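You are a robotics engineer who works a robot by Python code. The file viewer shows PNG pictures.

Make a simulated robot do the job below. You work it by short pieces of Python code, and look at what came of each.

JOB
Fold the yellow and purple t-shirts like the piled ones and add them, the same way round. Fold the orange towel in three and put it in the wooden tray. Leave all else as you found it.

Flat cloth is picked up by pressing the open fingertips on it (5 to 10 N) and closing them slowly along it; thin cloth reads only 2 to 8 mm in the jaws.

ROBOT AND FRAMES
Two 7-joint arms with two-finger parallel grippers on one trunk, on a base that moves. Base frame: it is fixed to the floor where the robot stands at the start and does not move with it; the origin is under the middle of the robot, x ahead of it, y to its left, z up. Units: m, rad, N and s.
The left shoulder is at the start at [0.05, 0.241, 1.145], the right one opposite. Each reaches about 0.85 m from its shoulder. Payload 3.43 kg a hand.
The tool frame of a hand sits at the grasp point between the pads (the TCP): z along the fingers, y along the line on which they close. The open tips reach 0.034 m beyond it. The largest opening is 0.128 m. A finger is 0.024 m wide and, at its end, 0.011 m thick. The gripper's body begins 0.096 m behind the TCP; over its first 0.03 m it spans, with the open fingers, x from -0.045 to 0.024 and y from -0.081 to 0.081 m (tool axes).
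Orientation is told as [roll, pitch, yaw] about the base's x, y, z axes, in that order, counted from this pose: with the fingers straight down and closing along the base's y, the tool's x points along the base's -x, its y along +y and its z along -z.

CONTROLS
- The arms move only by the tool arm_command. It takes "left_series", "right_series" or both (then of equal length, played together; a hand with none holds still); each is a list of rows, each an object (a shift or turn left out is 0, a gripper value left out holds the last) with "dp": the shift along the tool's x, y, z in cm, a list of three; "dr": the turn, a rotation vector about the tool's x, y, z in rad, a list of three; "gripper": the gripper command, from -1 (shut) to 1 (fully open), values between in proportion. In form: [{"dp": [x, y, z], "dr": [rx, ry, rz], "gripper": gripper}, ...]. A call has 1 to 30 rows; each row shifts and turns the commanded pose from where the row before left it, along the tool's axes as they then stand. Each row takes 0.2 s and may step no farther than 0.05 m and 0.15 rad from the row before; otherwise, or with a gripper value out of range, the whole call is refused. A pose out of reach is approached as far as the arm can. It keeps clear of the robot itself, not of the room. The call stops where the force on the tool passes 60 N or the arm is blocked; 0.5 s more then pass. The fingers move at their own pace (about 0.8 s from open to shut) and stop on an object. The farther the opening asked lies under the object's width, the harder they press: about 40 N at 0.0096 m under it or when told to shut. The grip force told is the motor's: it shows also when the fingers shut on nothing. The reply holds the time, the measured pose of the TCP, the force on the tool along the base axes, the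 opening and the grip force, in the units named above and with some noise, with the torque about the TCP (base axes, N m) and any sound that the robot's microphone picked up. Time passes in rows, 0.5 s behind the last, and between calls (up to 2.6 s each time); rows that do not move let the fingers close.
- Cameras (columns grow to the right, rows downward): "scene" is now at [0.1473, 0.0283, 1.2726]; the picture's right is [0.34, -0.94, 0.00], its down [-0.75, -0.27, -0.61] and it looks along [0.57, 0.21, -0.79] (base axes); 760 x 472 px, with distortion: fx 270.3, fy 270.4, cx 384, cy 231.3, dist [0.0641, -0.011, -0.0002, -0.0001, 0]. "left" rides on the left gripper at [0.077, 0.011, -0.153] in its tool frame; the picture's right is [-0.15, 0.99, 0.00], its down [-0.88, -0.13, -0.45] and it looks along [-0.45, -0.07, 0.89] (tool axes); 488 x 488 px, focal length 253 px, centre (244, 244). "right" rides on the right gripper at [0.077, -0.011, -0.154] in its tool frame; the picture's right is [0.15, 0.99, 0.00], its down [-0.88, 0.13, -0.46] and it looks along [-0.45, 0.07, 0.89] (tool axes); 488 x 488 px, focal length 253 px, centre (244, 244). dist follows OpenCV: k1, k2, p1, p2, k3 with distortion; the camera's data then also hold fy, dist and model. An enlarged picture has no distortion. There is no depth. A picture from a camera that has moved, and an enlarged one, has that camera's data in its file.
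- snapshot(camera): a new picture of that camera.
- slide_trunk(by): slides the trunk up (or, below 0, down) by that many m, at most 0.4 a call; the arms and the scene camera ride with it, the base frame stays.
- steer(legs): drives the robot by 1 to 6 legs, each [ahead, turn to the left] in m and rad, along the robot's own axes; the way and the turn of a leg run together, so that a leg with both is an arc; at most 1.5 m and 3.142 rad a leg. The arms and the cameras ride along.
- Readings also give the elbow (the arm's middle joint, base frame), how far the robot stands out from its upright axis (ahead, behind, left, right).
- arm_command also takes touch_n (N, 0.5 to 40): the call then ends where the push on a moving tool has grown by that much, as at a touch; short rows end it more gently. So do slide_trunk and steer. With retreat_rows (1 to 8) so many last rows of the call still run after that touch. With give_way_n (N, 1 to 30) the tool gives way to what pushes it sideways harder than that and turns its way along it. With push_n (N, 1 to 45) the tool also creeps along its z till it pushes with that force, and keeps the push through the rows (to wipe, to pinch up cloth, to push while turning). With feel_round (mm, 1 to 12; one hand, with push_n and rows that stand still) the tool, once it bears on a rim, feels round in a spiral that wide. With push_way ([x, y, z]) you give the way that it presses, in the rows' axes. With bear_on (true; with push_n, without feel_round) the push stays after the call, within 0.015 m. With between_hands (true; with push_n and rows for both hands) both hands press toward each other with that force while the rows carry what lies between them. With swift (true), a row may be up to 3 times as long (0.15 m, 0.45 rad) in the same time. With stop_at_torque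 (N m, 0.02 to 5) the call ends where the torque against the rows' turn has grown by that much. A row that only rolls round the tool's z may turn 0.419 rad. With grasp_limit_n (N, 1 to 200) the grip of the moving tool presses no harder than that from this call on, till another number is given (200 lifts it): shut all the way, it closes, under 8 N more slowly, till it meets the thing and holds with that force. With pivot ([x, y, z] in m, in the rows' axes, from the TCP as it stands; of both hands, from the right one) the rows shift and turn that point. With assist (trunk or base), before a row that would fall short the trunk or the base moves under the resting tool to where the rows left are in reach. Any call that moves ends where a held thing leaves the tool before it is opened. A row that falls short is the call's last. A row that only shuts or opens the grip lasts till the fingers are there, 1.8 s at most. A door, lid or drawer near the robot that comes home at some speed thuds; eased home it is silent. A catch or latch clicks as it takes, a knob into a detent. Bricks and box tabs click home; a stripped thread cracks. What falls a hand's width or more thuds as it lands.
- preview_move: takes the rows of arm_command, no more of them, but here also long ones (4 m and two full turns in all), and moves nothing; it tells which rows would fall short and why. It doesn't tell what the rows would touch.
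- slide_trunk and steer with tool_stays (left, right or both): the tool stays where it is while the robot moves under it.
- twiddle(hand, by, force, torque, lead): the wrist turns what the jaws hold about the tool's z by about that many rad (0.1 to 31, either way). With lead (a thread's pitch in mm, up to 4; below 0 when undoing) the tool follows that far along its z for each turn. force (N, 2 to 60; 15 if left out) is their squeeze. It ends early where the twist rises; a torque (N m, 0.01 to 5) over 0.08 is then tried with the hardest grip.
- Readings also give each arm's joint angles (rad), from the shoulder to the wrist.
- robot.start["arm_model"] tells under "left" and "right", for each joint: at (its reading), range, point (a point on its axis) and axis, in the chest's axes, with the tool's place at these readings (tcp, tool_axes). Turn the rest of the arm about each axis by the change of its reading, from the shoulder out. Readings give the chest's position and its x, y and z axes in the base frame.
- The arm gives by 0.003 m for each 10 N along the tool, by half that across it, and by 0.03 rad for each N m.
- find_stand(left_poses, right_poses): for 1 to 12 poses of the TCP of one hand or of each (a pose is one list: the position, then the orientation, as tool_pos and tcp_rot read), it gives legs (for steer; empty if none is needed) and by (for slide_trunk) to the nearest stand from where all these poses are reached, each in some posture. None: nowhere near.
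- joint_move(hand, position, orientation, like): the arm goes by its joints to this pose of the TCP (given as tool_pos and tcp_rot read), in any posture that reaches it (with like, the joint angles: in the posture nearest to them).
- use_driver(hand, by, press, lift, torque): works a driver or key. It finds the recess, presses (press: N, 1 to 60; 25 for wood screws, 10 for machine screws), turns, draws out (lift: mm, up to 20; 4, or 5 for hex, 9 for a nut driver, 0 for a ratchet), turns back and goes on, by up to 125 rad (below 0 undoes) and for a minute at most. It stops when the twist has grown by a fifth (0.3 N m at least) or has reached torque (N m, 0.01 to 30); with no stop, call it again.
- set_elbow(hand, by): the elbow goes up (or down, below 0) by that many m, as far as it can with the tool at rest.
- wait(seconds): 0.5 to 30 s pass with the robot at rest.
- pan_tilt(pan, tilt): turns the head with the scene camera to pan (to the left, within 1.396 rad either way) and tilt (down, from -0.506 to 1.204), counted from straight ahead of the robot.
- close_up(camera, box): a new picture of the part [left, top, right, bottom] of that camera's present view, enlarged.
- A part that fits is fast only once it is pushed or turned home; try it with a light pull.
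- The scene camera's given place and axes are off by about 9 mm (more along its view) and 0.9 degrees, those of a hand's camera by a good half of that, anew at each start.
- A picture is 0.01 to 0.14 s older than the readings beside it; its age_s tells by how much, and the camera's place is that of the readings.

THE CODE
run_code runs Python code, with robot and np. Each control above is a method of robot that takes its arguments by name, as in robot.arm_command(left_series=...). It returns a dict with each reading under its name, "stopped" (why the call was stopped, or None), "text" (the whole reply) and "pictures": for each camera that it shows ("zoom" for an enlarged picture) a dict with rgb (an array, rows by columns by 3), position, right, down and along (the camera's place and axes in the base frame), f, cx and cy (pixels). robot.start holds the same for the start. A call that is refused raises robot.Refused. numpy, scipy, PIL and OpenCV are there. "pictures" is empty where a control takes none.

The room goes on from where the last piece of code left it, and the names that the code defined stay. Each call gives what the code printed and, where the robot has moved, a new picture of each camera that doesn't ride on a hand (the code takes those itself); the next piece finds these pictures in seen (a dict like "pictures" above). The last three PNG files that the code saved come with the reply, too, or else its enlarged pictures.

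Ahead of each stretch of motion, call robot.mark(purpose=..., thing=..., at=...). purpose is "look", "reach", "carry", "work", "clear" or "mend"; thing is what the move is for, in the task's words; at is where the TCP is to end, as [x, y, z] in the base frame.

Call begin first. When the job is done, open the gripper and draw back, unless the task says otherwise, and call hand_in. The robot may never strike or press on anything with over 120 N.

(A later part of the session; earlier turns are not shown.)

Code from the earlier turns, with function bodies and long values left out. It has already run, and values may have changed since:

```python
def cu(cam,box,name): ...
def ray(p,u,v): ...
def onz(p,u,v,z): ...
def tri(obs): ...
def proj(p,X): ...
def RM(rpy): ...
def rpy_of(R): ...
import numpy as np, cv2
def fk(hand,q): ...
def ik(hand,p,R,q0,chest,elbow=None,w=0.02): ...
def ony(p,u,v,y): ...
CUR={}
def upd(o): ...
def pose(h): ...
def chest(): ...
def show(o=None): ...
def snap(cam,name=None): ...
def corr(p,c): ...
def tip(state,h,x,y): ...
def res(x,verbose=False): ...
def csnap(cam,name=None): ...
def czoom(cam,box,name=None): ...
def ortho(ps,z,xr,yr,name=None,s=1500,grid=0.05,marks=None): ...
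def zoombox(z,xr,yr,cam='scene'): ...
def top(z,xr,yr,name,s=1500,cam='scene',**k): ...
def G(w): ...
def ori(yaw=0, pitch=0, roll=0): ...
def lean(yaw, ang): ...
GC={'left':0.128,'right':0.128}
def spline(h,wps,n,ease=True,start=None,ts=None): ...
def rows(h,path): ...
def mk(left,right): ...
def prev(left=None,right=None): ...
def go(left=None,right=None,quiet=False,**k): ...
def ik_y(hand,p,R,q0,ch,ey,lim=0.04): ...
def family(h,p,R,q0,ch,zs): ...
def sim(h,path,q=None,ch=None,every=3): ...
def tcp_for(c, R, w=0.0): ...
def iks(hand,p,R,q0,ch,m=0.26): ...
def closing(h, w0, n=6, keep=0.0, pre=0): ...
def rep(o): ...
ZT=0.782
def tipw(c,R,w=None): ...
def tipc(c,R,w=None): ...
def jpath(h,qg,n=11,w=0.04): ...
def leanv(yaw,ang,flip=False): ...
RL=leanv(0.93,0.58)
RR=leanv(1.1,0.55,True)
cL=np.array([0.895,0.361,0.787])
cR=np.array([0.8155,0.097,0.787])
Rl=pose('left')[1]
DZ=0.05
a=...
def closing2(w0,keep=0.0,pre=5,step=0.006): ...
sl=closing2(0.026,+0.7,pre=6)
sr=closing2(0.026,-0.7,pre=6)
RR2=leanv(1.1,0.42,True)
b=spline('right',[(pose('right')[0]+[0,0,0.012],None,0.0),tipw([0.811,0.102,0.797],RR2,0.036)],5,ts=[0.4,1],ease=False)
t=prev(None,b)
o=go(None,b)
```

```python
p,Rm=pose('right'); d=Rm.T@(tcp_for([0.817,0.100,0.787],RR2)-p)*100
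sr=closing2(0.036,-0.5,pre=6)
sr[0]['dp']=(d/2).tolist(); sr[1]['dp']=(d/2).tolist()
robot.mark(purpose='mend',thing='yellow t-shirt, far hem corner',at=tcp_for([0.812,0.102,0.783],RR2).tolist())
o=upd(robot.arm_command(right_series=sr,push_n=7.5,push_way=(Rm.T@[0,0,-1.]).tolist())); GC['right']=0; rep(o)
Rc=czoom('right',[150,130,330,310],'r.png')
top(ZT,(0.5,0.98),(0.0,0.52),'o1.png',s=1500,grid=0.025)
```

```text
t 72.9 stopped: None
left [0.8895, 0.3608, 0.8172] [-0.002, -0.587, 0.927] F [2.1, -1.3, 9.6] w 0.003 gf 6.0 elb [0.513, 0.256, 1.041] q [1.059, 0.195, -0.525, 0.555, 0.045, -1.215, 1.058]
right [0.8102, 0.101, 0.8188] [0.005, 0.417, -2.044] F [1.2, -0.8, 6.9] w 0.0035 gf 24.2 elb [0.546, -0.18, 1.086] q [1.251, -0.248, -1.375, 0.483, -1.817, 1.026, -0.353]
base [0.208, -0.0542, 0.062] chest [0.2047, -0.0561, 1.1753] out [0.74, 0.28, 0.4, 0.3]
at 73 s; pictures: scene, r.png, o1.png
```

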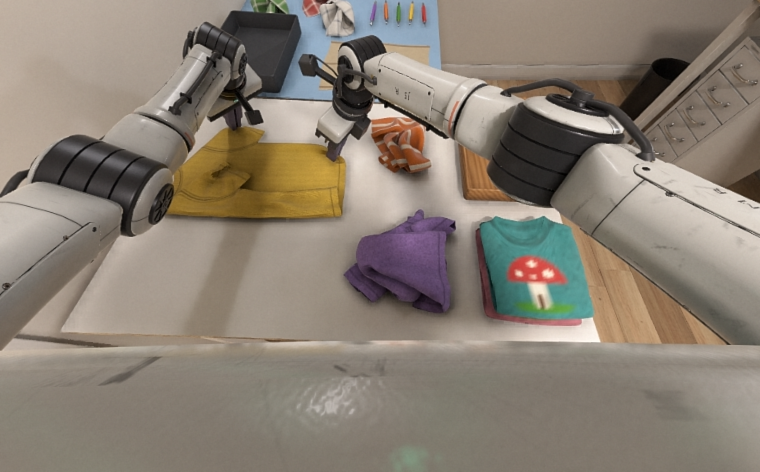

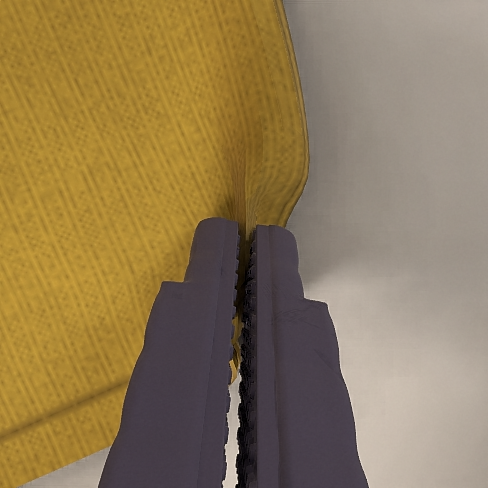

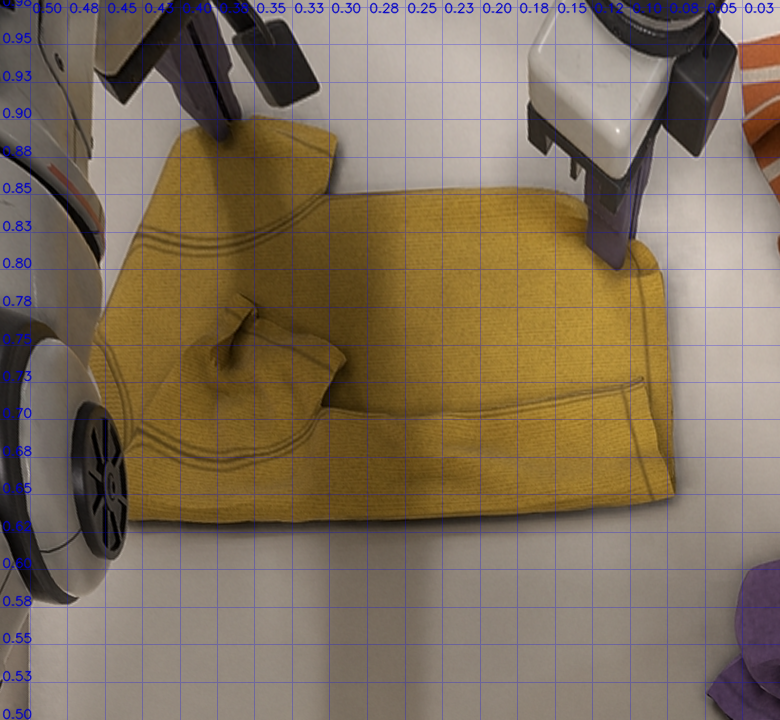

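```python
ts=[0.27,0.55,0.8,1.0]
fl=spline('left',[tipc([0.864,0.366,0.846],ori(1.1,-0.42,0.38)),tipc([0.795,0.366,0.876],ori(1.3,-0.52,0.25)),tipc([0.738,0.364,0.855],ori(1.45,-0.62,0.15)),tipc([0.708,0.362,0.814],ori(1.57,-0.72,0.1))],16,ts=ts)
fr=spline('right',[tipc([0.816,0.110,0.80],ori(-1.95,-0.3,0.35)),tipc([0.812,0.110,0.806],ori(-1.8,-0.42,0.33)),tipc([0.806,0.108,0.804],ori(-1.7,-0.55,0.3)),tipc([0.802,0.106,0.80],ori(-1.6,-0.65,0.25))],16,ts=ts)
sim('left',fl,every=3);t=prev(fl,fr)
assert 'every row' in t
robot.mark(purpose='work',thing='yellow t-shirt, fold far side in',at=fl[-1][0].tolist())
o=go(fl,fr)
top(ZT,(0.55,0.93),(0.0,0.52),'o1.png',s=1600,grid=0.025)
ortho(csnap('left'),ZT+0.004,(0.58,0.9),(0.05,0.5),'o2.png',s=1600,grid=0.02)
ortho(csnap('right'),ZT+0.004,(0.6,0.9),(0.0,0.35),'o3.png',s=1800,grid=0.02)
```

```text
left 0 [0.886 0.359 0.827] [ 1.02  0.22 -0.51  0.66  0.06 -1.27  1.07] 0.0 0.0 elb [0.505 0.264 1.033]
left 3 [0.862 0.354 0.864] [ 0.9   0.31 -0.43  1.03  0.1  -1.46  1.15] 0.0 0.0 elb [0.478 0.291 1.006]
left 6 [0.813 0.356 0.896] [ 0.72  0.41 -0.27  1.44  0.19 -1.61  1.27] 0.0 0.0 elb [0.435 0.319 0.973]
left 9 [0.752 0.359 0.899] [ 0.46  0.45 -0.06  1.78  0.28 -1.64  1.38] 0.0 0.0 elb [0.373 0.331 0.935]
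left 12 [0.707 0.359 0.873] [ 0.2   0.42  0.12  1.96  0.34 -1.52  1.45] 0.0 0.0 elb [0.308 0.32  0.903]
left 15 [0.686 0.359 0.839] [ 0.03  0.35  0.22  2.    0.37 -1.35  1.46] 0.0 0.0 elb [0.261 0.301 0.887]
max elbow y 0.331
left_series 16 max step 2.3 0.081
right_series 16 max step 0.34 0.058
every row is in reach
["left joints allow a turn about the tool's z of: [5.585, -1.222]", "right joints allow a turn about the tool's z of: [3.316, -2.967]"]
t 76.5 stopped: None
left [0.6838, 0.3599, 0.8334] [-0.714, -0.089, 1.611] F [0.7, 0.9, 0.2] w 0.0015 gf 40.5 elb [0.257, 0.307, 0.889] q [0.014, 0.375, 0.201, 1.995, 0.372, -1.333, 1.489]
right [0.7797, 0.0989, 0.8215] [0.651, 0.243, -1.517] F [-1.1, 0.6, 1.4] w 0.003 gf 39.9 elb [0.562, -0.233, 1.083] q [1.279, -0.07, -1.754, 1.18, -2.466, 1.019, 0.101]
base [0.208, -0.0542, 0.062] chest [0.2059, -0.0551, 1.1755] out [0.61, 0.28, 0.42, 0.3]
at 77 s; pictures: scene, o1.png, o2.png, o3.png
```

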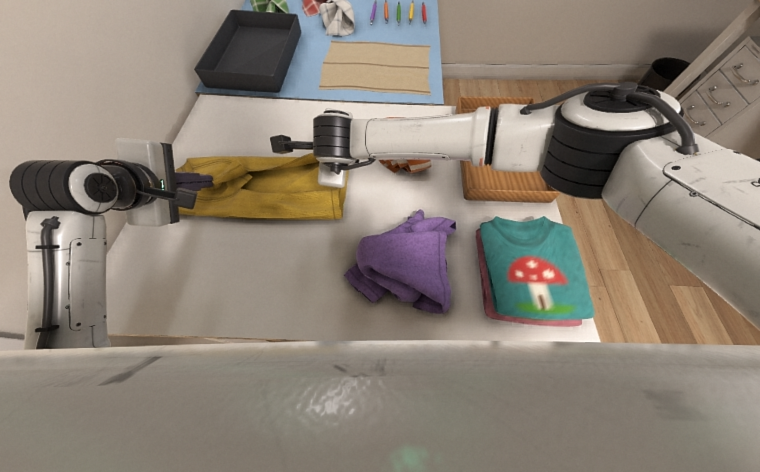

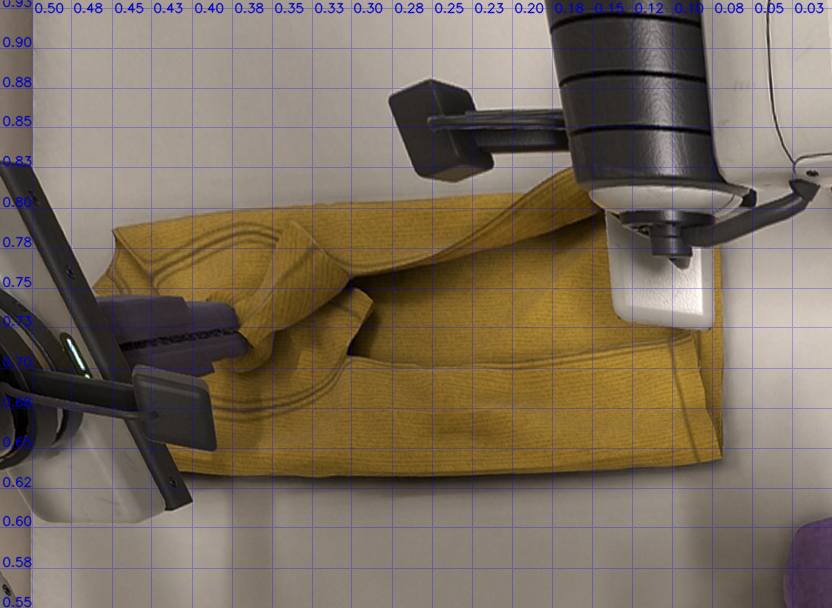

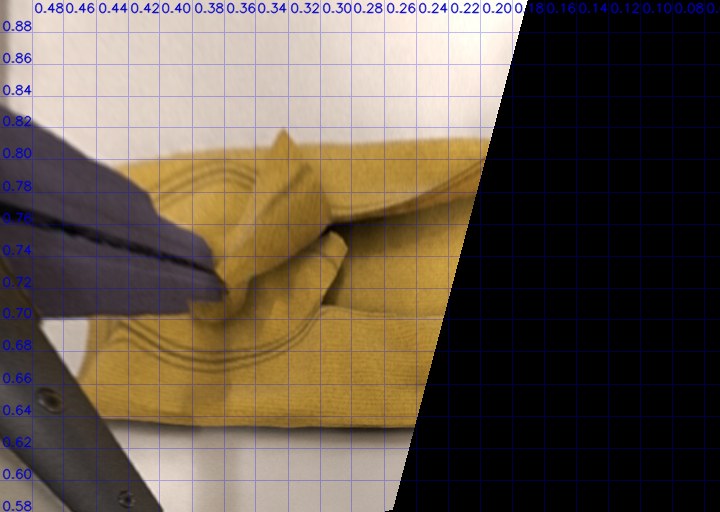

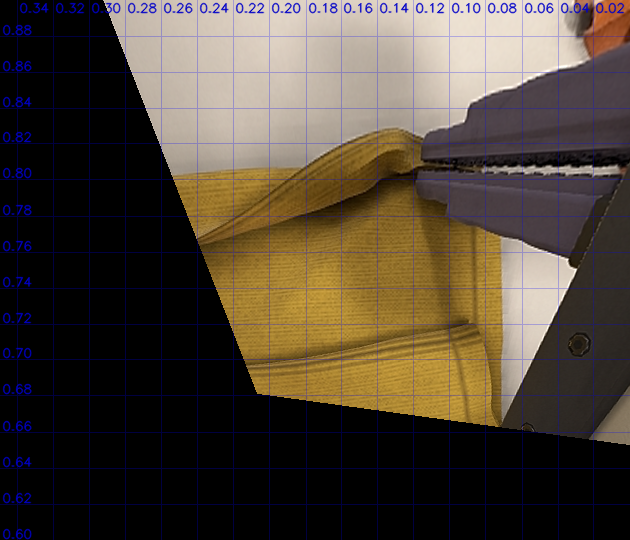

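```python
ts=[0.15,0.45,0.8,1.0]
fr=spline('right',[tipc([0.793,0.106,0.80],ori(-1.6,-0.6,0.27),0.0),tipc([0.782,0.108,0.801],ori(-1.6,-0.25,0.36),0.032),tipc([0.738,0.108,0.799],ori(-1.6,-0.1,0.33),0.032),tipc([0.725,0.10,0.845],ori(-1.5,-0.1,0.3),0.032)],15,ts=ts,ease=False)
fl=spline('left',[tipc([0.697,0.361,0.811],pose('left')[1],0.0),tipc([0.696,0.361,0.811],pose('left')[1],0.0)],15,ts=[0.45,1],ease=False)
t=prev(fl,fr)
assert 'every row' in t
robot.mark(purpose='work',thing='yellow t-shirt, fold far side in',at=fr[-1][0].tolist())
o=go(fl,fr)
top(ZT,(0.55,0.93),(0.0,0.52),'o1.png',s=1600,grid=0.025)
ortho(csnap('left'),ZT+0.004,(0.58,0.9),(0.05,0.5),'o2.png',s=1600,grid=0.02)
ortho(csnap('right'),ZT+0.004,(0.6,0.9),(0.0,0.35),'o3.png',s=1800,grid=0.02)
```

```text
left_series 15 max step 0.2 0.0
right_series 15 max step 2.19 0.08
every row is in reach
["left joints allow a turn about the tool's z of: [5.585, -1.222]", "right joints allow a turn about the tool's z of: [3.491, -2.443]"]
t 80.1 stopped: None
left [0.6743, 0.3574, 0.8363] [-0.712, -0.091, 1.611] F [1.4, 0.3, 0.5] w 0.0015 gf 39.7 elb [0.249, 0.306, 0.888] q [-0.012, 0.374, 0.213, 2.035, 0.375, -1.349, 1.494]
right [0.7229, 0.0889, 0.8775] [0.126, 0.293, -1.477] F [-1.3, 1.4, -0.1] w 0.0325 gf 0.2 elb [0.573, -0.253, 1.115] q [1.368, -0.002, -1.51, 1.14, -1.761, 1.225, -0.449]
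base [0.208, -0.0542, 0.062] chest [0.2061, -0.0553, 1.1754] out [0.58, 0.28, 0.42, 0.29]
at 80 s; pictures: scene, o1.png, o2.png, o3.png
```

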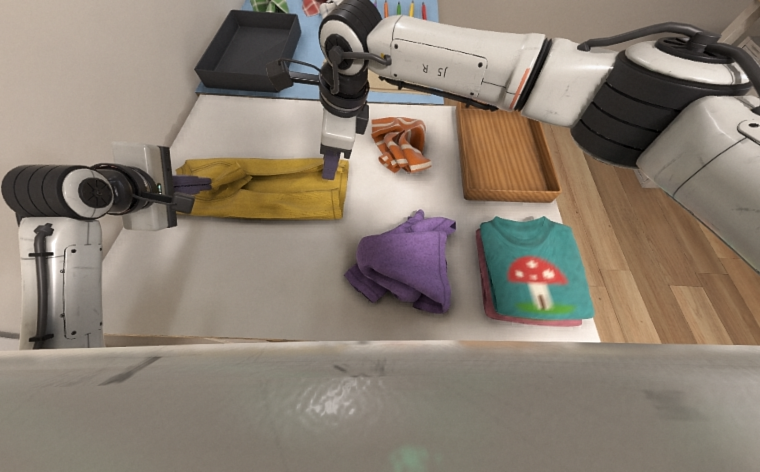

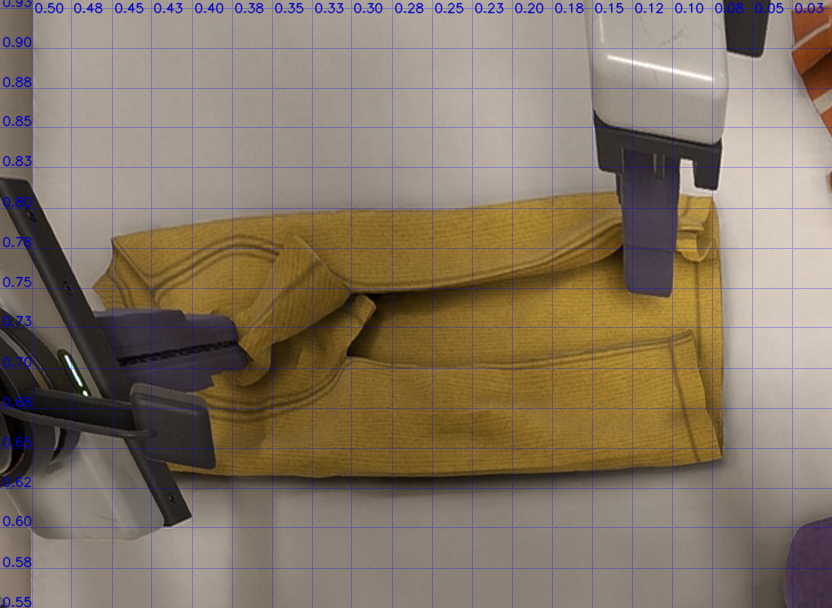

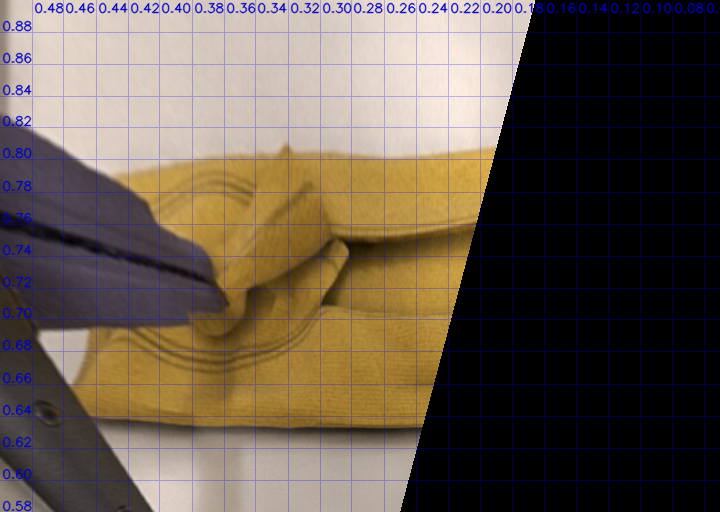

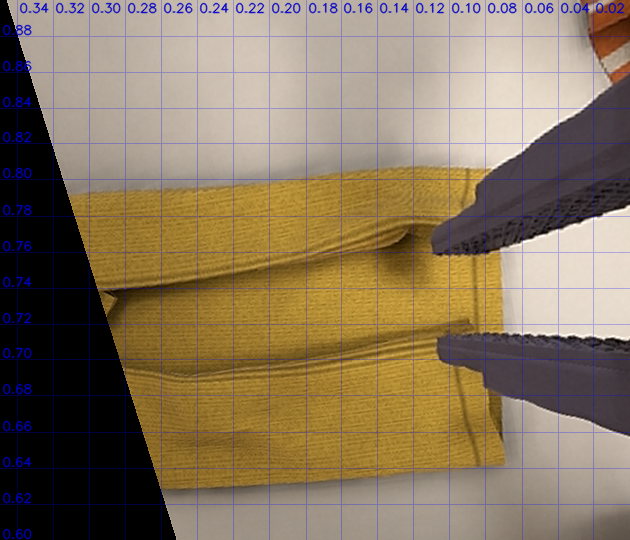

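```python
fl=spline('left',[tipc([0.692,0.360,0.812],ori(1.57,-0.55,0.1),0.035),tipc([0.66,0.358,0.808],ori(1.57,-0.3,0.1),0.035),tipc([0.66,0.355,0.86],ori(1.4,-0.35,0.1),0.035)],11,ts=[0.35,0.68,1],ease=False)
sim('left',fl,every=2)
robot.mark(purpose='clear',thing='yellow t-shirt, far sleeve',at=fl[-1][0].tolist())
o=go(fl,None)
top(ZT,(0.55,0.93),(0.0,0.52),'o1.png',s=1600,grid=0.025)
Lc=csnap('left','l.png')
ortho(Lc,ZT+0.004,(0.58,0.9),(0.05,0.52),'o2.png',s=1600,grid=0.02)
```

```text
left 0 [0.674 0.357 0.838] [ 0.02  0.39  0.2   2.03  0.37 -1.41  1.5 ] 0.0 0.0 elb [0.259 0.31  0.89 ]
left 2 [0.674 0.357 0.841] [ 0.09  0.41  0.17  2.    0.38 -1.53  1.52] 0.0 0.0 elb [0.279 0.317 0.895]
left 4 [0.669 0.356 0.841] [ 0.17  0.43  0.13  1.96  0.38 -1.67  1.54] 0.0 0.0 elb [0.3   0.324 0.902]
left 6 [0.651 0.355 0.84 ] [ 0.23  0.46  0.08  1.93  0.4  -1.83  1.56] 0.0 0.0 elb [0.315 0.333 0.91 ]
left 8 [0.649 0.353 0.853] [ 0.25  0.51  0.05  1.95  0.46 -1.86  1.54] 0.0 0.0 elb [0.318 0.347 0.919]
left 10 [0.648 0.352 0.892] [ 0.31  0.6   0.02  2.01  0.56 -1.91  1.53] 0.0 0.0 elb [0.326 0.369 0.938]
max elbow y 0.369
["left joints allow a turn about the tool's z of: [5.061, -1.571]"]
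t 82.6 stopped: None
left [0.6477, 0.3524, 0.8919] [-0.328, -0.15, 1.428] F [0.6, 0.7, 0.0] w 0.0348 gf 0.2 elb [0.328, 0.365, 0.935] q [0.309, 0.581, 0.04, 2.007, 0.546, -1.925, 1.517]
right [0.7228, 0.0892, 0.8773] [0.124, 0.293, -1.478] F [-1.5, 1.0, -0.2] w 0.0325 gf 0.1 elb [0.573, -0.253, 1.114] q [1.368, -0.002, -1.51, 1.136, -1.761, 1.223, -0.45]
base [0.208, -0.0542, 0.062] chest [0.2061, -0.0552, 1.1755] out [0.58, 0.28, 0.48, 0.29]
at 83 s; pictures: scene, o1.png, l.png, o2.png
```

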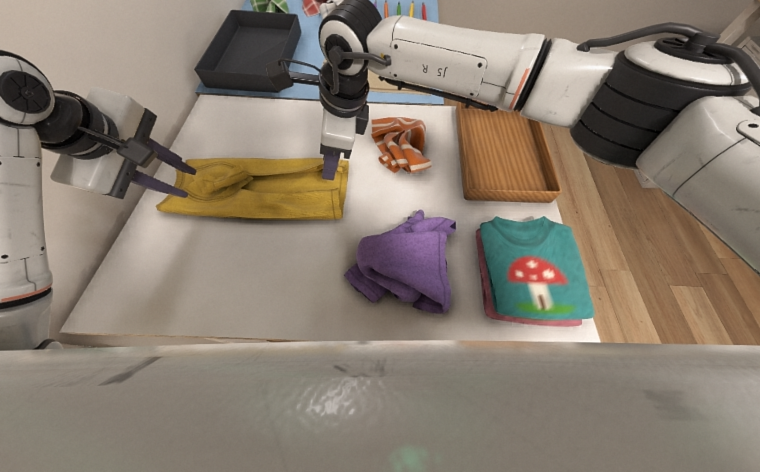

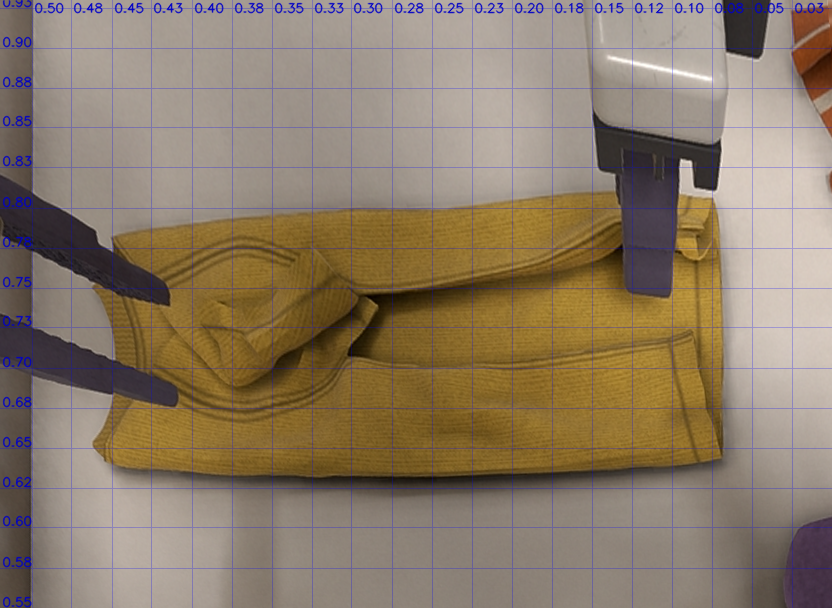

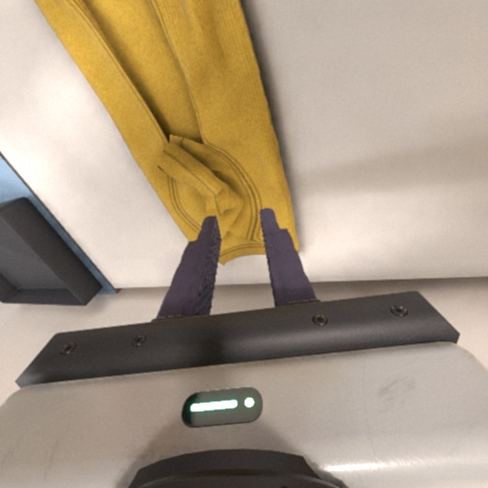

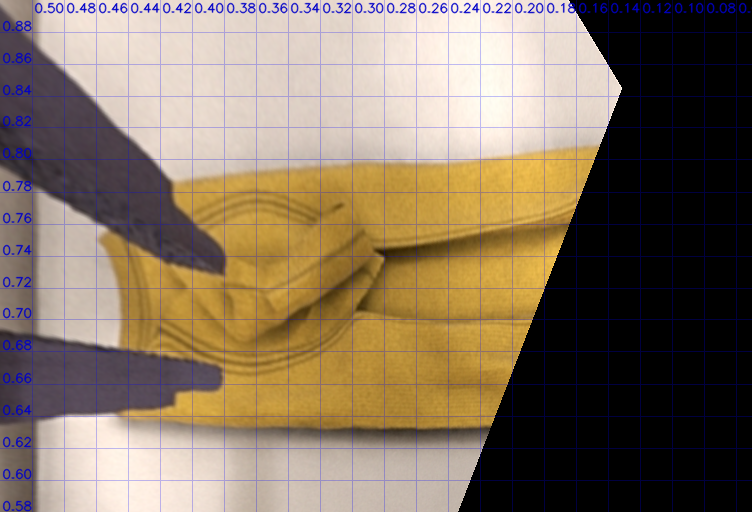

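```python
A1=czoom('scene',[160,150,280,225],'z1.png')
A2=czoom('left',[140,100,310,270],'z2.png')
A3=czoom('scene',[270,150,390,225],'z3.png')
```

```text
at 83 s; pictures: z1.png, z2.png, z3.png
```

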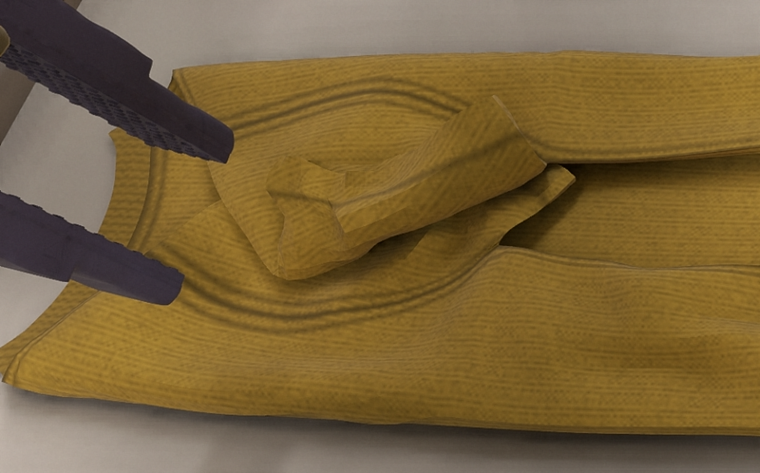

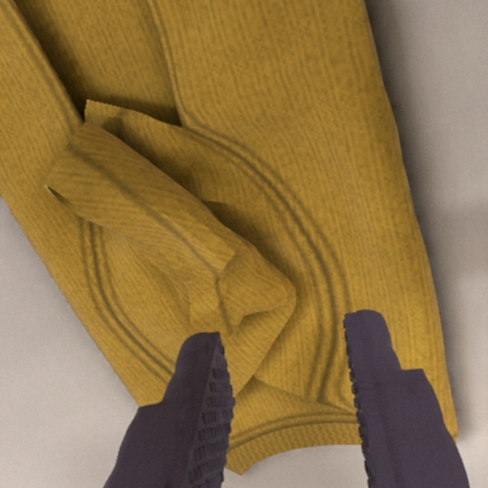

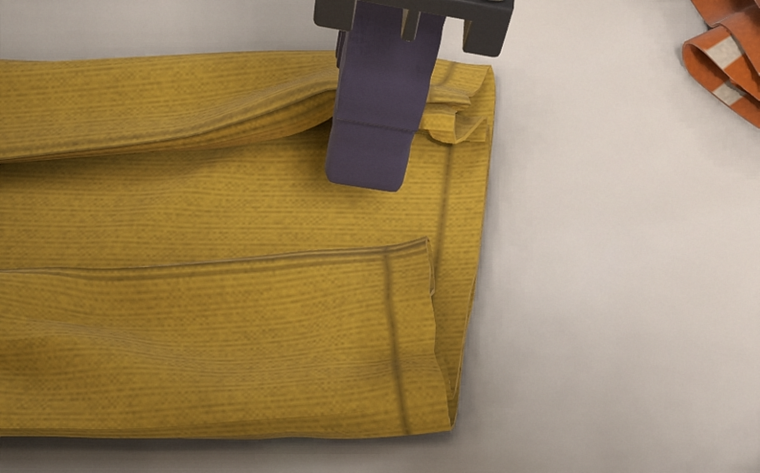

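```python
print('cuff low corner',tri([(A1,495,96),(A2,46,186)]))
print('pucker',tri([(A1,335,206),(A2,219,277)]))
print('tip',tri([(A1,267,192),(A2,228,335)]))
print('nose',tri([(A1,275,275),(A2,295,296)]))
print('near cuff corner',tri([(A1,576,178),(A2,87,100)]))
print('near armpit',tri([(A1,499,245),(A2,183,126)]))
A4=czoom('right',[110,130,350,370],'z1.png')
```

```text
cuff low corner (array([0.7452, 0.2983, 0.8184]), [np.float64(0.0006897003645472289), np.float64(0.0006897003645472615)])
pucker (array([0.7055, 0.3493, 0.8034]), [np.float64(0.00015420954600296977), np.float64(0.00015420954600301983)])
tip (array([0.7086, 0.3718, 0.8071]), [np.float64(0.0012027151861079863), np.float64(0.001202715186107875)])
nose (array([0.6825, 0.3668, 0.7944]), [np.float64(0.0008660003026682503), np.float64(0.0008660003026681847)])
near cuff corner (array([0.7362, 0.2804, 0.7867]), [np.float64(0.0010377365358691412), np.float64(0.0010377365358690623)])
near armpit (array([0.7035, 0.2981, 0.7881]), [np.float64(0.0005554422520794876), np.float64(0.0005554422520793363)])
at 83 s; pictures: z1.png
```

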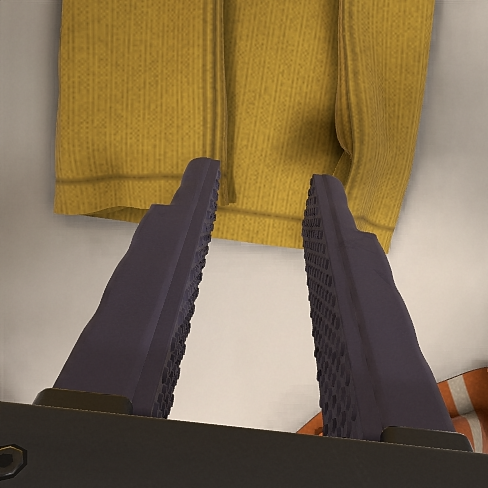

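```python
RLh=leanv(-0.1,0.42); RRh=leanv(0.3,0.42,True)
cLh=np.array([0.650,0.096,0.797]); cRh=np.array([0.786,0.099,0.797])
a1=spline('left',[tipw([0.74,0.338,0.845],leanv(0.75,0.3),0.03),tipw([0.772,0.335,0.81],leanv(0.45,0.32),0.028),tipw([0.752,0.33,0.80],leanv(0.42,0.32),0.028),tipw([0.67,0.305,0.795],leanv(0.38,0.35),0.028),tipw([0.655,0.26,0.825],leanv(0.25,0.38),0.032),tipw([0.65,0.13,0.822],leanv(-0.05,0.42),0.038),tipw(cLh,RLh,0.038)],29,ts=[0.2,0.32,0.38,0.58,0.68,0.89,1],ease=False)
b1=spline('right',[tipw([0.775,0.098,0.835],leanv(0.6,0.42,True),0.038),tipw(cRh,RRh,0.038)],29,ts=[0.6,1])
q=sim('left',a1,every=4);q2=sim('right',b1,every=14);t=prev(a1,b1)
```

```text
left 0 [0.667 0.349 0.892] [ 0.4   0.61 -0.07  1.92  0.57 -1.91  1.45] 0.0 0.0 elb [0.347 0.373 0.949]
left 4 [0.731 0.34  0.884] [ 0.71  0.63 -0.43  1.6   0.59 -1.84  1.09] 0.0 0.0 elb [0.411 0.375 0.994]
left 8 [0.772 0.336 0.848] [ 0.77  0.61 -0.54  1.41  0.62 -1.62  0.72] 0.0 0.0 elb [0.423 0.37  1.001]
left 12 [0.723 0.324 0.833] [ 0.59  0.71 -0.51  1.66  0.65 -1.62  0.77] 0.0 0.0 elb [0.378 0.393 0.985]
left 16 [0.668 0.303 0.831] [ 0.43  0.8  -0.48  1.92  0.65 -1.63  0.87] 0.0 0.0 elb [0.335 0.411 0.98 ]
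left 20 [0.651 0.234 0.861] [ 0.47  0.75 -0.55  2.1   0.64 -1.72  0.86] 0.0 0.0 elb [0.349 0.399 0.974]
left 24 [0.647 0.143 0.859] [ 0.54  0.59 -0.73  2.13  0.55 -1.75  0.83] 0.0 0.0 elb [0.379 0.359 0.956]
left 28 [0.647 0.096 0.833] [ 0.54  0.5  -0.84  2.07  0.47 -1.7   0.81] 0.0 0.0 elb [0.387 0.334 0.943]
max elbow y 0.413
right 0 [0.725 0.09  0.877] [ 1.37 -0.   -1.51  1.14 -1.77  1.22 -0.42] 0.0 0.0 elb [ 0.573 -0.253  1.114]
right 14 [0.769 0.096 0.872] [ 1.35 -0.06 -1.52  1.08 -2.02  1.17  0.51] 0.0 0.0 elb [ 0.569 -0.236  1.108]
right 28 [0.783 0.098 0.833] [ 1.29 -0.2  -1.56  0.88 -2.17  1.18  0.94] 0.0 0.0 elb [ 0.553 -0.194  1.092]
max elbow y -0.194
left_series 29 max step 2.41 0.12
right_series 29 max step 0.4 0.074
every row is in reach
at 83 s; pictures: scene
```

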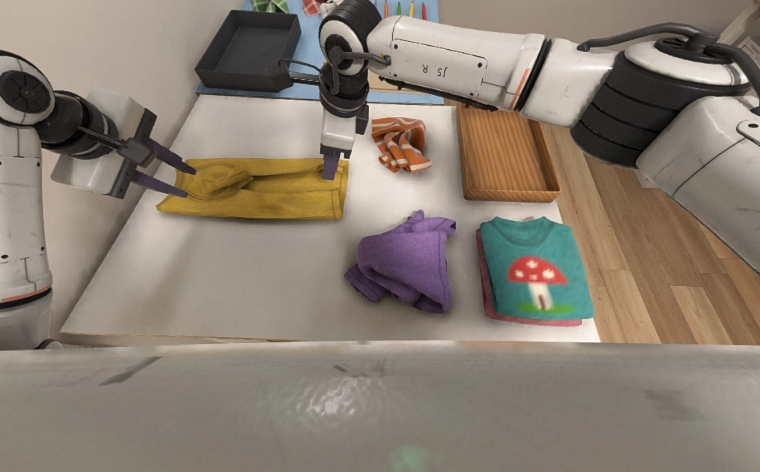

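```python
show()
a1=spline('left',[tipw([0.745,0.33,0.845],ori(1.3,-0.25,0.1),0.02),tipw([0.778,0.328,0.812],ori(1.2,-0.25,0.1),0.014),tipw([0.757,0.324,0.80],ori(1.2,-0.25,0.1),0.014),tipw([0.675,0.305,0.795],ori(1.2,-0.28,0.1),0.014),tipw([0.66,0.26,0.825],ori(1.1,-0.33,0.05),0.02),tipw([0.65,0.13,0.822],leanv(0.3,0.42),0.038),tipw(cLh,RLh,0.038)],30,ts=[0.17,0.28,0.34,0.53,0.62,0.86,1],ease=False)
b1=spline('right',[tipw([0.775,0.098,0.835],leanv(0.6,0.42,True),0.038),tipw(cRh,RRh,0.038)],30,ts=[0.6,1])
q=sim('left',a1,every=3);t=prev(a1,b1)
```

```text
left [0.6477, 0.3524, 0.8919] [-0.328, -0.15, 1.428] F [0.6, 0.7, 0.0] w 0.0348 gf 0.2 elb [0.328, 0.365, 0.935] q [0.309, 0.581, 0.04, 2.007, 0.546, -1.925, 1.517]
right [0.7228, 0.0892, 0.8773] [0.124, 0.293, -1.478] F [-1.5, 1.0, -0.2] w 0.0325 gf 0.1 elb [0.573, -0.253, 1.114] q [1.368, -0.002, -1.51, 1.136, -1.761, 1.223, -0.45]
base [0.208, -0.0542, 0.062] chest [0.2061, -0.0552, 1.1755] out [0.58, 0.28, 0.48, 0.29]
left 0 [0.67  0.349 0.891] [ 0.4   0.59 -0.04  1.92  0.55 -1.91  1.52] 0.0 0.0 elb [0.348 0.367 0.945]
left 3 [0.724 0.34  0.884] [ 0.61  0.57 -0.24  1.65  0.55 -1.85  1.48] 0.0 0.0 elb [0.398 0.361 0.971]
left 6 [0.765 0.337 0.862] [ 0.73  0.52 -0.34  1.41  0.53 -1.75  1.37] 0.0 0.0 elb [0.427 0.349 0.985]
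left 9 [0.755 0.332 0.836] [ 0.66  0.53 -0.35  1.44  0.53 -1.7   1.35] 0.0 0.0 elb [0.413 0.35  0.973]
left 12 [0.709 0.325 0.831] [ 0.5   0.59 -0.3   1.68  0.55 -1.74  1.42] 0.0 0.0 elb [0.371 0.365 0.955]
left 15 [0.669 0.312 0.83 ] [ 0.36  0.63 -0.26  1.87  0.56 -1.76  1.49] 0.0 0.0 elb [0.337 0.374 0.945]
left 18 [0.653 0.262 0.859] [ 0.37  0.64 -0.32  2.04  0.6  -1.82  1.52] 0.0 0.0 elb [0.339 0.375 0.947]
left 21 [0.649 0.197 0.859] [ 0.5   0.6  -0.6   2.09  0.54 -1.85  1.41] 0.0 0.0 elb [0.369 0.364 0.953]
left 24 [0.647 0.139 0.858] [ 0.64  0.54 -0.86  2.09  0.49 -1.87  1.29] 0.0 0.0 elb [0.405 0.346 0.963]
left 27 [0.647 0.108 0.849] [ 0.68  0.56 -0.96  2.09  0.53 -1.75  1.1 ] 0.0 0.0 elb [0.412 0.349 0.972]
left 29 [0.647 0.096 0.833] [ 0.67  0.59 -1.    2.07  0.57 -1.62  0.94] 0.0 0.0 elb [0.406 0.358 0.974]
max elbow y 0.376
left_series 30 max step 2.49 0.113
right_series 30 max step 0.39 0.072
every row is in reach
at 83 s; pictures: scene
```

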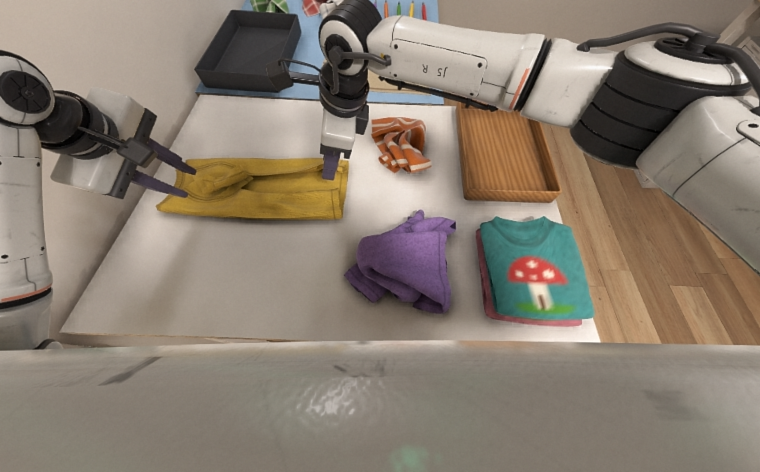

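```python
robot.mark(purpose='work',thing='yellow t-shirt, smooth far cuff',at=a1[15][0].tolist())
o=go(a1[:18],b1[:18])
assert CUR['left_elbow'][1]<0.41 and not o['stopped']
robot.mark(purpose='reach',thing='yellow t-shirt, hem corners',at=a1[-1][0].tolist())
o=go(a1[18:],b1[18:])
top(ZT,(0.55,0.93),(0.0,0.52),'o1.png',s=1600,grid=0.025)
ortho(csnap('left'),ZT+0.004,(0.58,0.78),(0.0,0.22),'o2.png',s=2600,grid=0.02,marks=[cLh])
ortho(csnap('right'),ZT+0.004,(0.70,0.90),(0.0,0.22),'o3.png',s=2600,grid=0.02,marks=[cRh])
```

```text
["left joints allow a turn about the tool's z of: [4.887, -2.443]", "right joints allow a turn about the tool's z of: [2.618, -3.665]"]
t 86.8 stopped: None
left [0.6561, 0.28, 0.8556] [-0.265, -0.192, 1.145] F [0.5, -1.1, 0.3] w 0.0187 gf 0.0 elb [0.336, 0.363, 0.936] q [0.342, 0.588, -0.227, 2.004, 0.559, -1.841, 1.47]
right [0.7731, 0.0965, 0.8702] [0.0, 0.417, -2.557] F [-0.1, 0.3, -1.3] w 0.0385 gf 0.2 elb [0.567, -0.228, 1.107] q [1.346, -0.084, -1.525, 1.054, -2.054, 1.18, 0.674]
base [0.208, -0.0541, 0.062] chest [0.206, -0.0553, 1.175] out [0.61, 0.28, 0.48, 0.3]
["left joints allow a turn about the tool's z of: [2.793, -2.269]", "right joints allow a turn about the tool's z of: [2.269, -4.014]"]
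t 89.7 stopped: None
left [0.647, 0.0956, 0.8333] [0.003, -0.424, -0.105] F [0.8, -1.3, -0.4] w 0.0377 gf 0.1 elb [0.39, 0.338, 0.948] q [0.56, 0.518, -0.864, 2.073, 0.482, -1.686, 0.831]
right [0.7835, 0.0978, 0.8329] [0.0, 0.419, -2.843] F [0.2, -0.3, -0.1] w 0.0385 gf 0.0 elb [0.554, -0.194, 1.093] q [1.292, -0.201, -1.571, 0.874, -2.157, 1.176, 0.944]
base [0.208, -0.0542, 0.062] chest [0.2061, -0.0554, 1.1756] out [0.62, 0.28, 0.45, 0.3]
at 90 s; pictures: scene, o1.png, o2.png, o3.png
```

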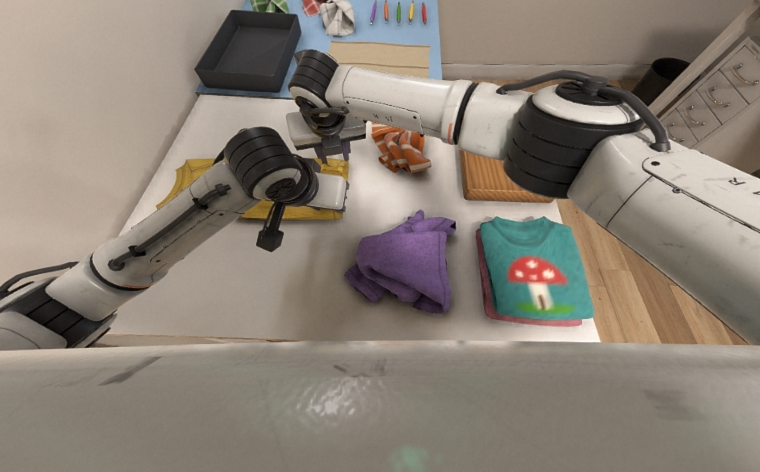

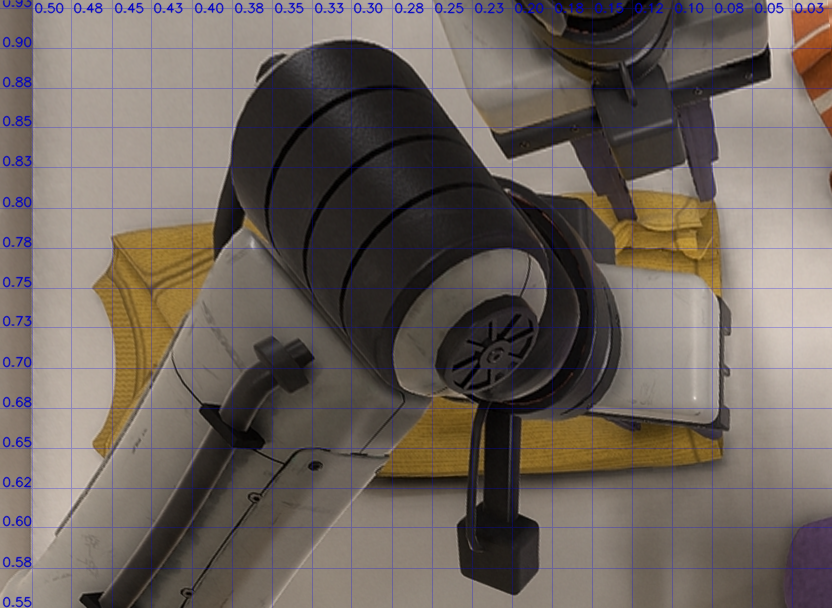

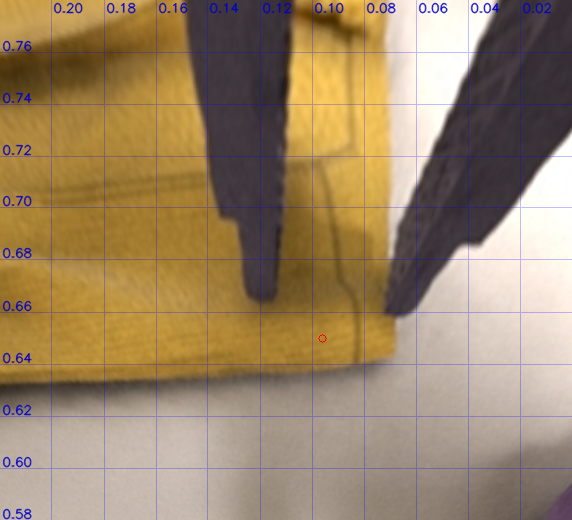

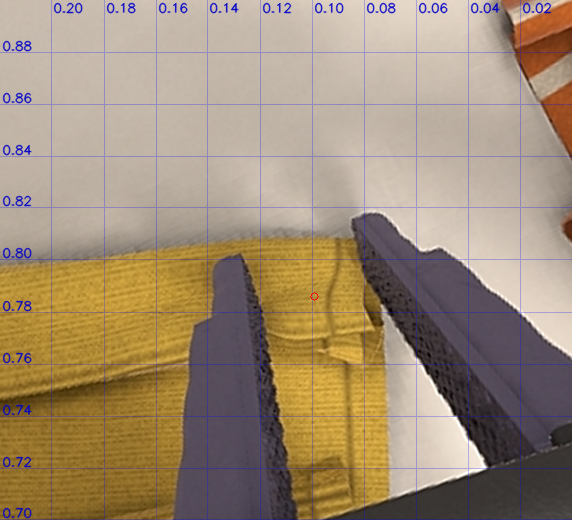

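```python
sl=closing2(0.038,0,pre=6); sr=closing2(0.038,0,pre=6)
for h,s_,c,R in (('left',sl,[0.649,0.096,0.789],RLh),('right',sr,[0.784,0.101,0.789],RRh)):
    p,Rm=pose(h); d=Rm.T@(tcp_for(c,R)-p)*100
    s_[0]['dp']=(d/2).tolist(); s_[1]['dp']=(d/2).tolist()
robot.mark(purpose='reach',thing='yellow t-shirt, hem corners',at=tcp_for([0.65,0.096,0.784],RLh).tolist())
o=upd(robot.arm_command(left_series=sl,right_series=sr,push_n=8)); GC['left']=GC['right']=0; rep(o)
Lc=czoom('left',[130,110,350,330],'l.png');Rc=czoom('right',[130,110,350,330],'r.png')
top(ZT,(0.55,0.93),(0.0,0.52),'o1.png',s=1600,grid=0.025)
```

```text
['left_mean force: [-0.08, 0.4, 8.39]', 'right_mean force: [-1.66, 0.24, 7.93]']
t 108.2 stopped: None
left [0.6516, 0.0969, 0.8194] [0.004, -0.431, -0.103] F [0.9, 1.1, 8.5] w 0.0035 gf 6.5 elb [0.385, 0.338, 0.945] q [0.539, 0.52, -0.871, 2.039, 0.456, -1.634, 0.819]
right [0.7845, 0.1042, 0.8201] [-0.005, 0.428, -2.845] F [-2.0, 0.4, 8.1] w 0.003 gf 40.2 elb [0.548, -0.184, 1.087] q [1.267, -0.236, -1.581, 0.808, -2.168, 1.134, 0.932]
base [0.208, -0.0542, 0.062] chest [0.2049, -0.0556, 1.1757] out [0.61, 0.28, 0.45, 0.3]
at 108 s; pictures: scene, l.png, r.png, o1.png
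```

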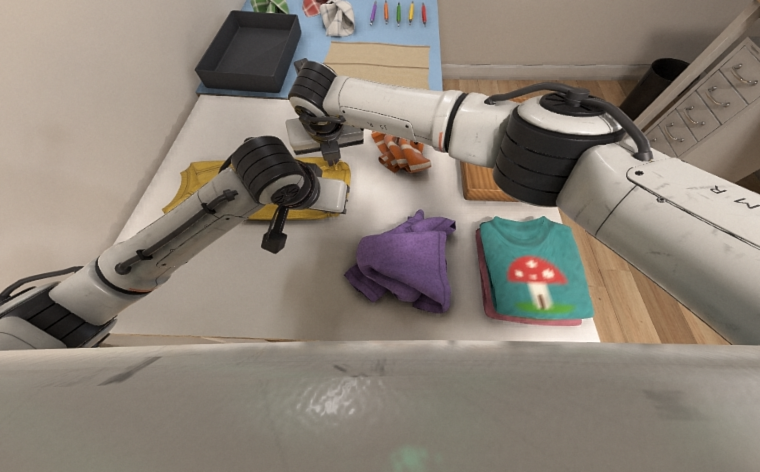

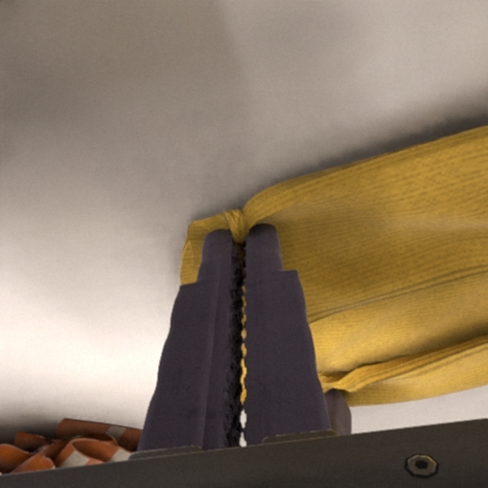

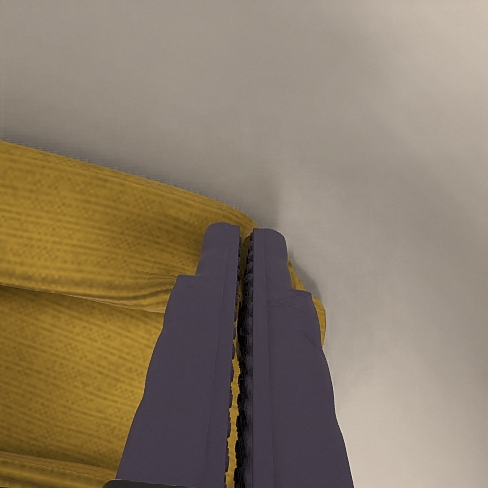

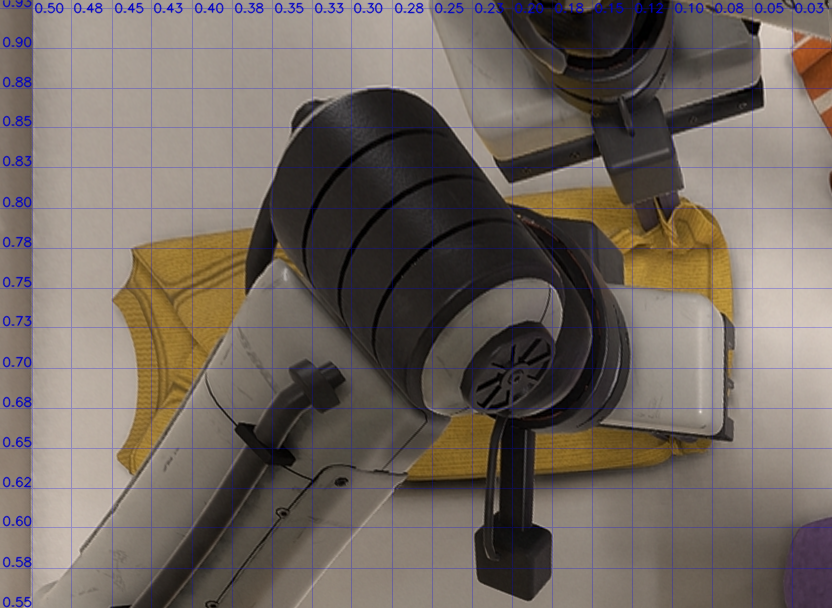

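```python
ts=[0.3,0.65,1.0]
dl=spline('left',[tipw([0.648,0.06,0.82],RLh),tipw([0.643,-0.005,0.858],leanv(-0.2,0.42)),tipw([0.639,-0.07,0.875],leanv(-0.25,0.42))],14,ts=ts)
dr=spline('right',[tipw([0.783,0.066,0.82],RRh),tipw([0.778,0.0,0.858],leanv(0.2,0.36,True)),tipw([0.775,-0.066,0.875],leanv(0.1,0.33,True))],14,ts=ts)
sim('left',dl,every=4);t=prev(dl,dr)
assert 'every row' in t
robot.mark(purpose='work',thing='yellow t-shirt, fold in half',at=dl[-1][0].tolist())
o=go(dl,dr)
top(ZT,(0.52,0.92),(-0.15,0.4),'o1.png',s=1500,grid=0.025)
Lc=csnap('left','l.png');Rc=csnap('right','r.png')
```

```text
left 0 [0.651 0.093 0.825] [ 0.55  0.51 -0.87  2.05  0.46 -1.66  0.83] 0.0 0.0 elb [0.388 0.335 0.945]
left 4 [0.645 0.057 0.859] [ 0.63  0.4  -0.9   2.06  0.47 -1.8   0.88] 0.0 0.0 elb [0.416 0.305 0.948]
left 8 [ 0.64  -0.009  0.896] [ 0.79  0.25 -1.01  2.01  0.55 -1.88  0.94] 0.0 0.0 elb [0.461 0.262 0.97 ]
left 12 [ 0.637 -0.061  0.91 ] [ 0.92  0.13 -1.12  1.92  0.6  -1.87  1.03] 0.0 0.0 elb [0.489 0.227 0.995]
left 13 [ 0.636 -0.069  0.911] [ 0.94  0.12 -1.14  1.91  0.62 -1.86  1.05] 0.0 0.0 elb [0.493 0.223 1.   ]
max elbow y 0.335
left_series 14 max step 2.01 0.025
right_series 14 max step 2.01 0.03
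every row is in reach
["left joints allow a turn about the tool's z of: [4.538, -2.269]", "right joints allow a turn about the tool's z of: [2.269, -4.189]"]
t 111.5 stopped: None
left [0.6362, -0.0689, 0.9068] [-0.005, -0.408, -0.246] F [-0.5, -0.1, 0.9] w 0.003 gf 4.8 elb [0.468, 0.198, 0.964] q [0.787, 0.038, -1.002, 1.901, 0.454, -1.941, 0.892]
right [0.7759, -0.0673, 0.9073] [0.007, 0.325, -3.04] F [0.1, -0.1, 0.2] w 0.0027 gf 39.5 elb [0.573, -0.346, 1.127] q [1.403, 0.297, -1.475, 1.442, -2.028, 1.454, 1.112]
base [0.208, -0.0542, 0.062] chest [0.2061, -0.0551, 1.1756] out [0.61, 0.28, 0.3, 0.38]
at 111 s; pictures: scene, o1.png, l.png, r.png
```

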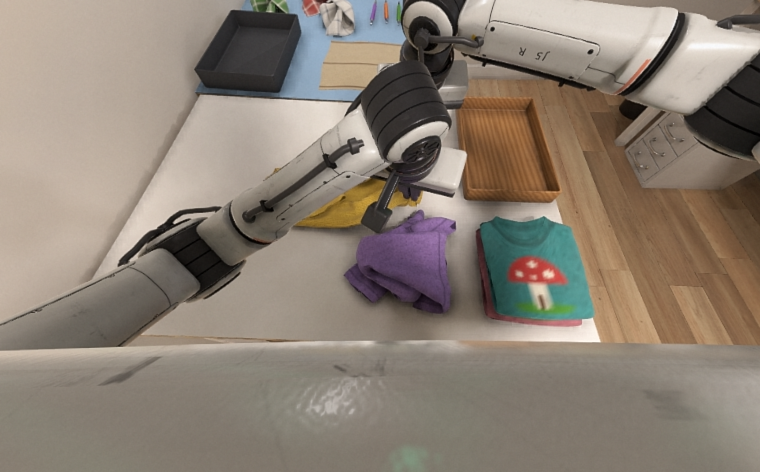

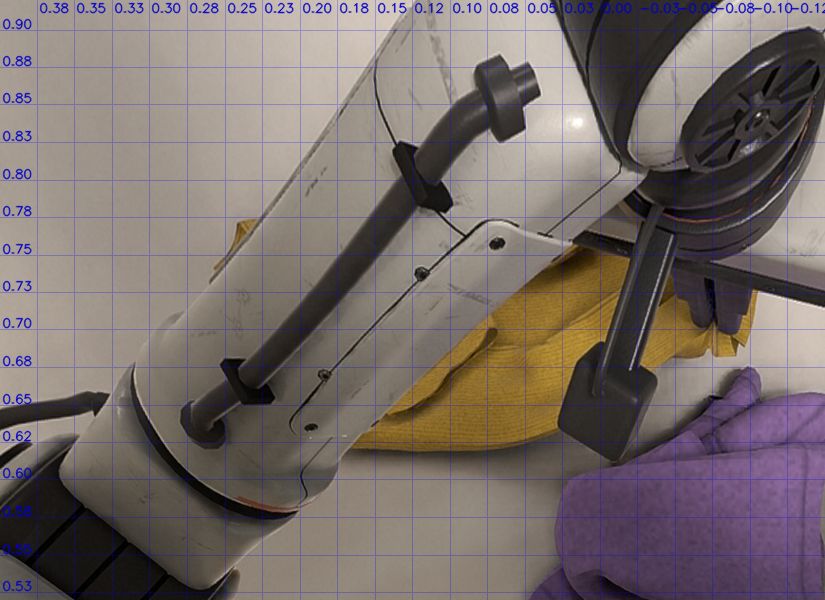

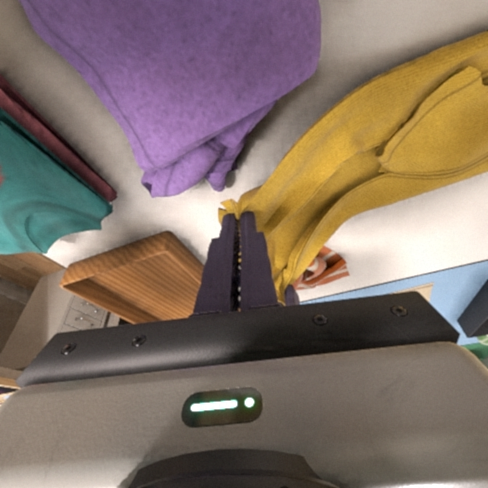

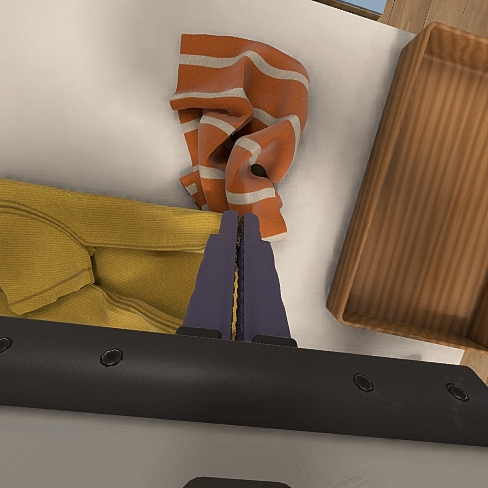

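```python
ortho(Lc,ZT+0.004,(0.56,0.86),(-0.05,0.3),'o2.png',s=2000,grid=0.02)
ortho(Rc,ZT+0.004,(0.56,0.86),(-0.05,0.3),'o3.png',s=2000,grid=0.02)
```

```text
at 111 s; pictures: o2.png, o3.png
```

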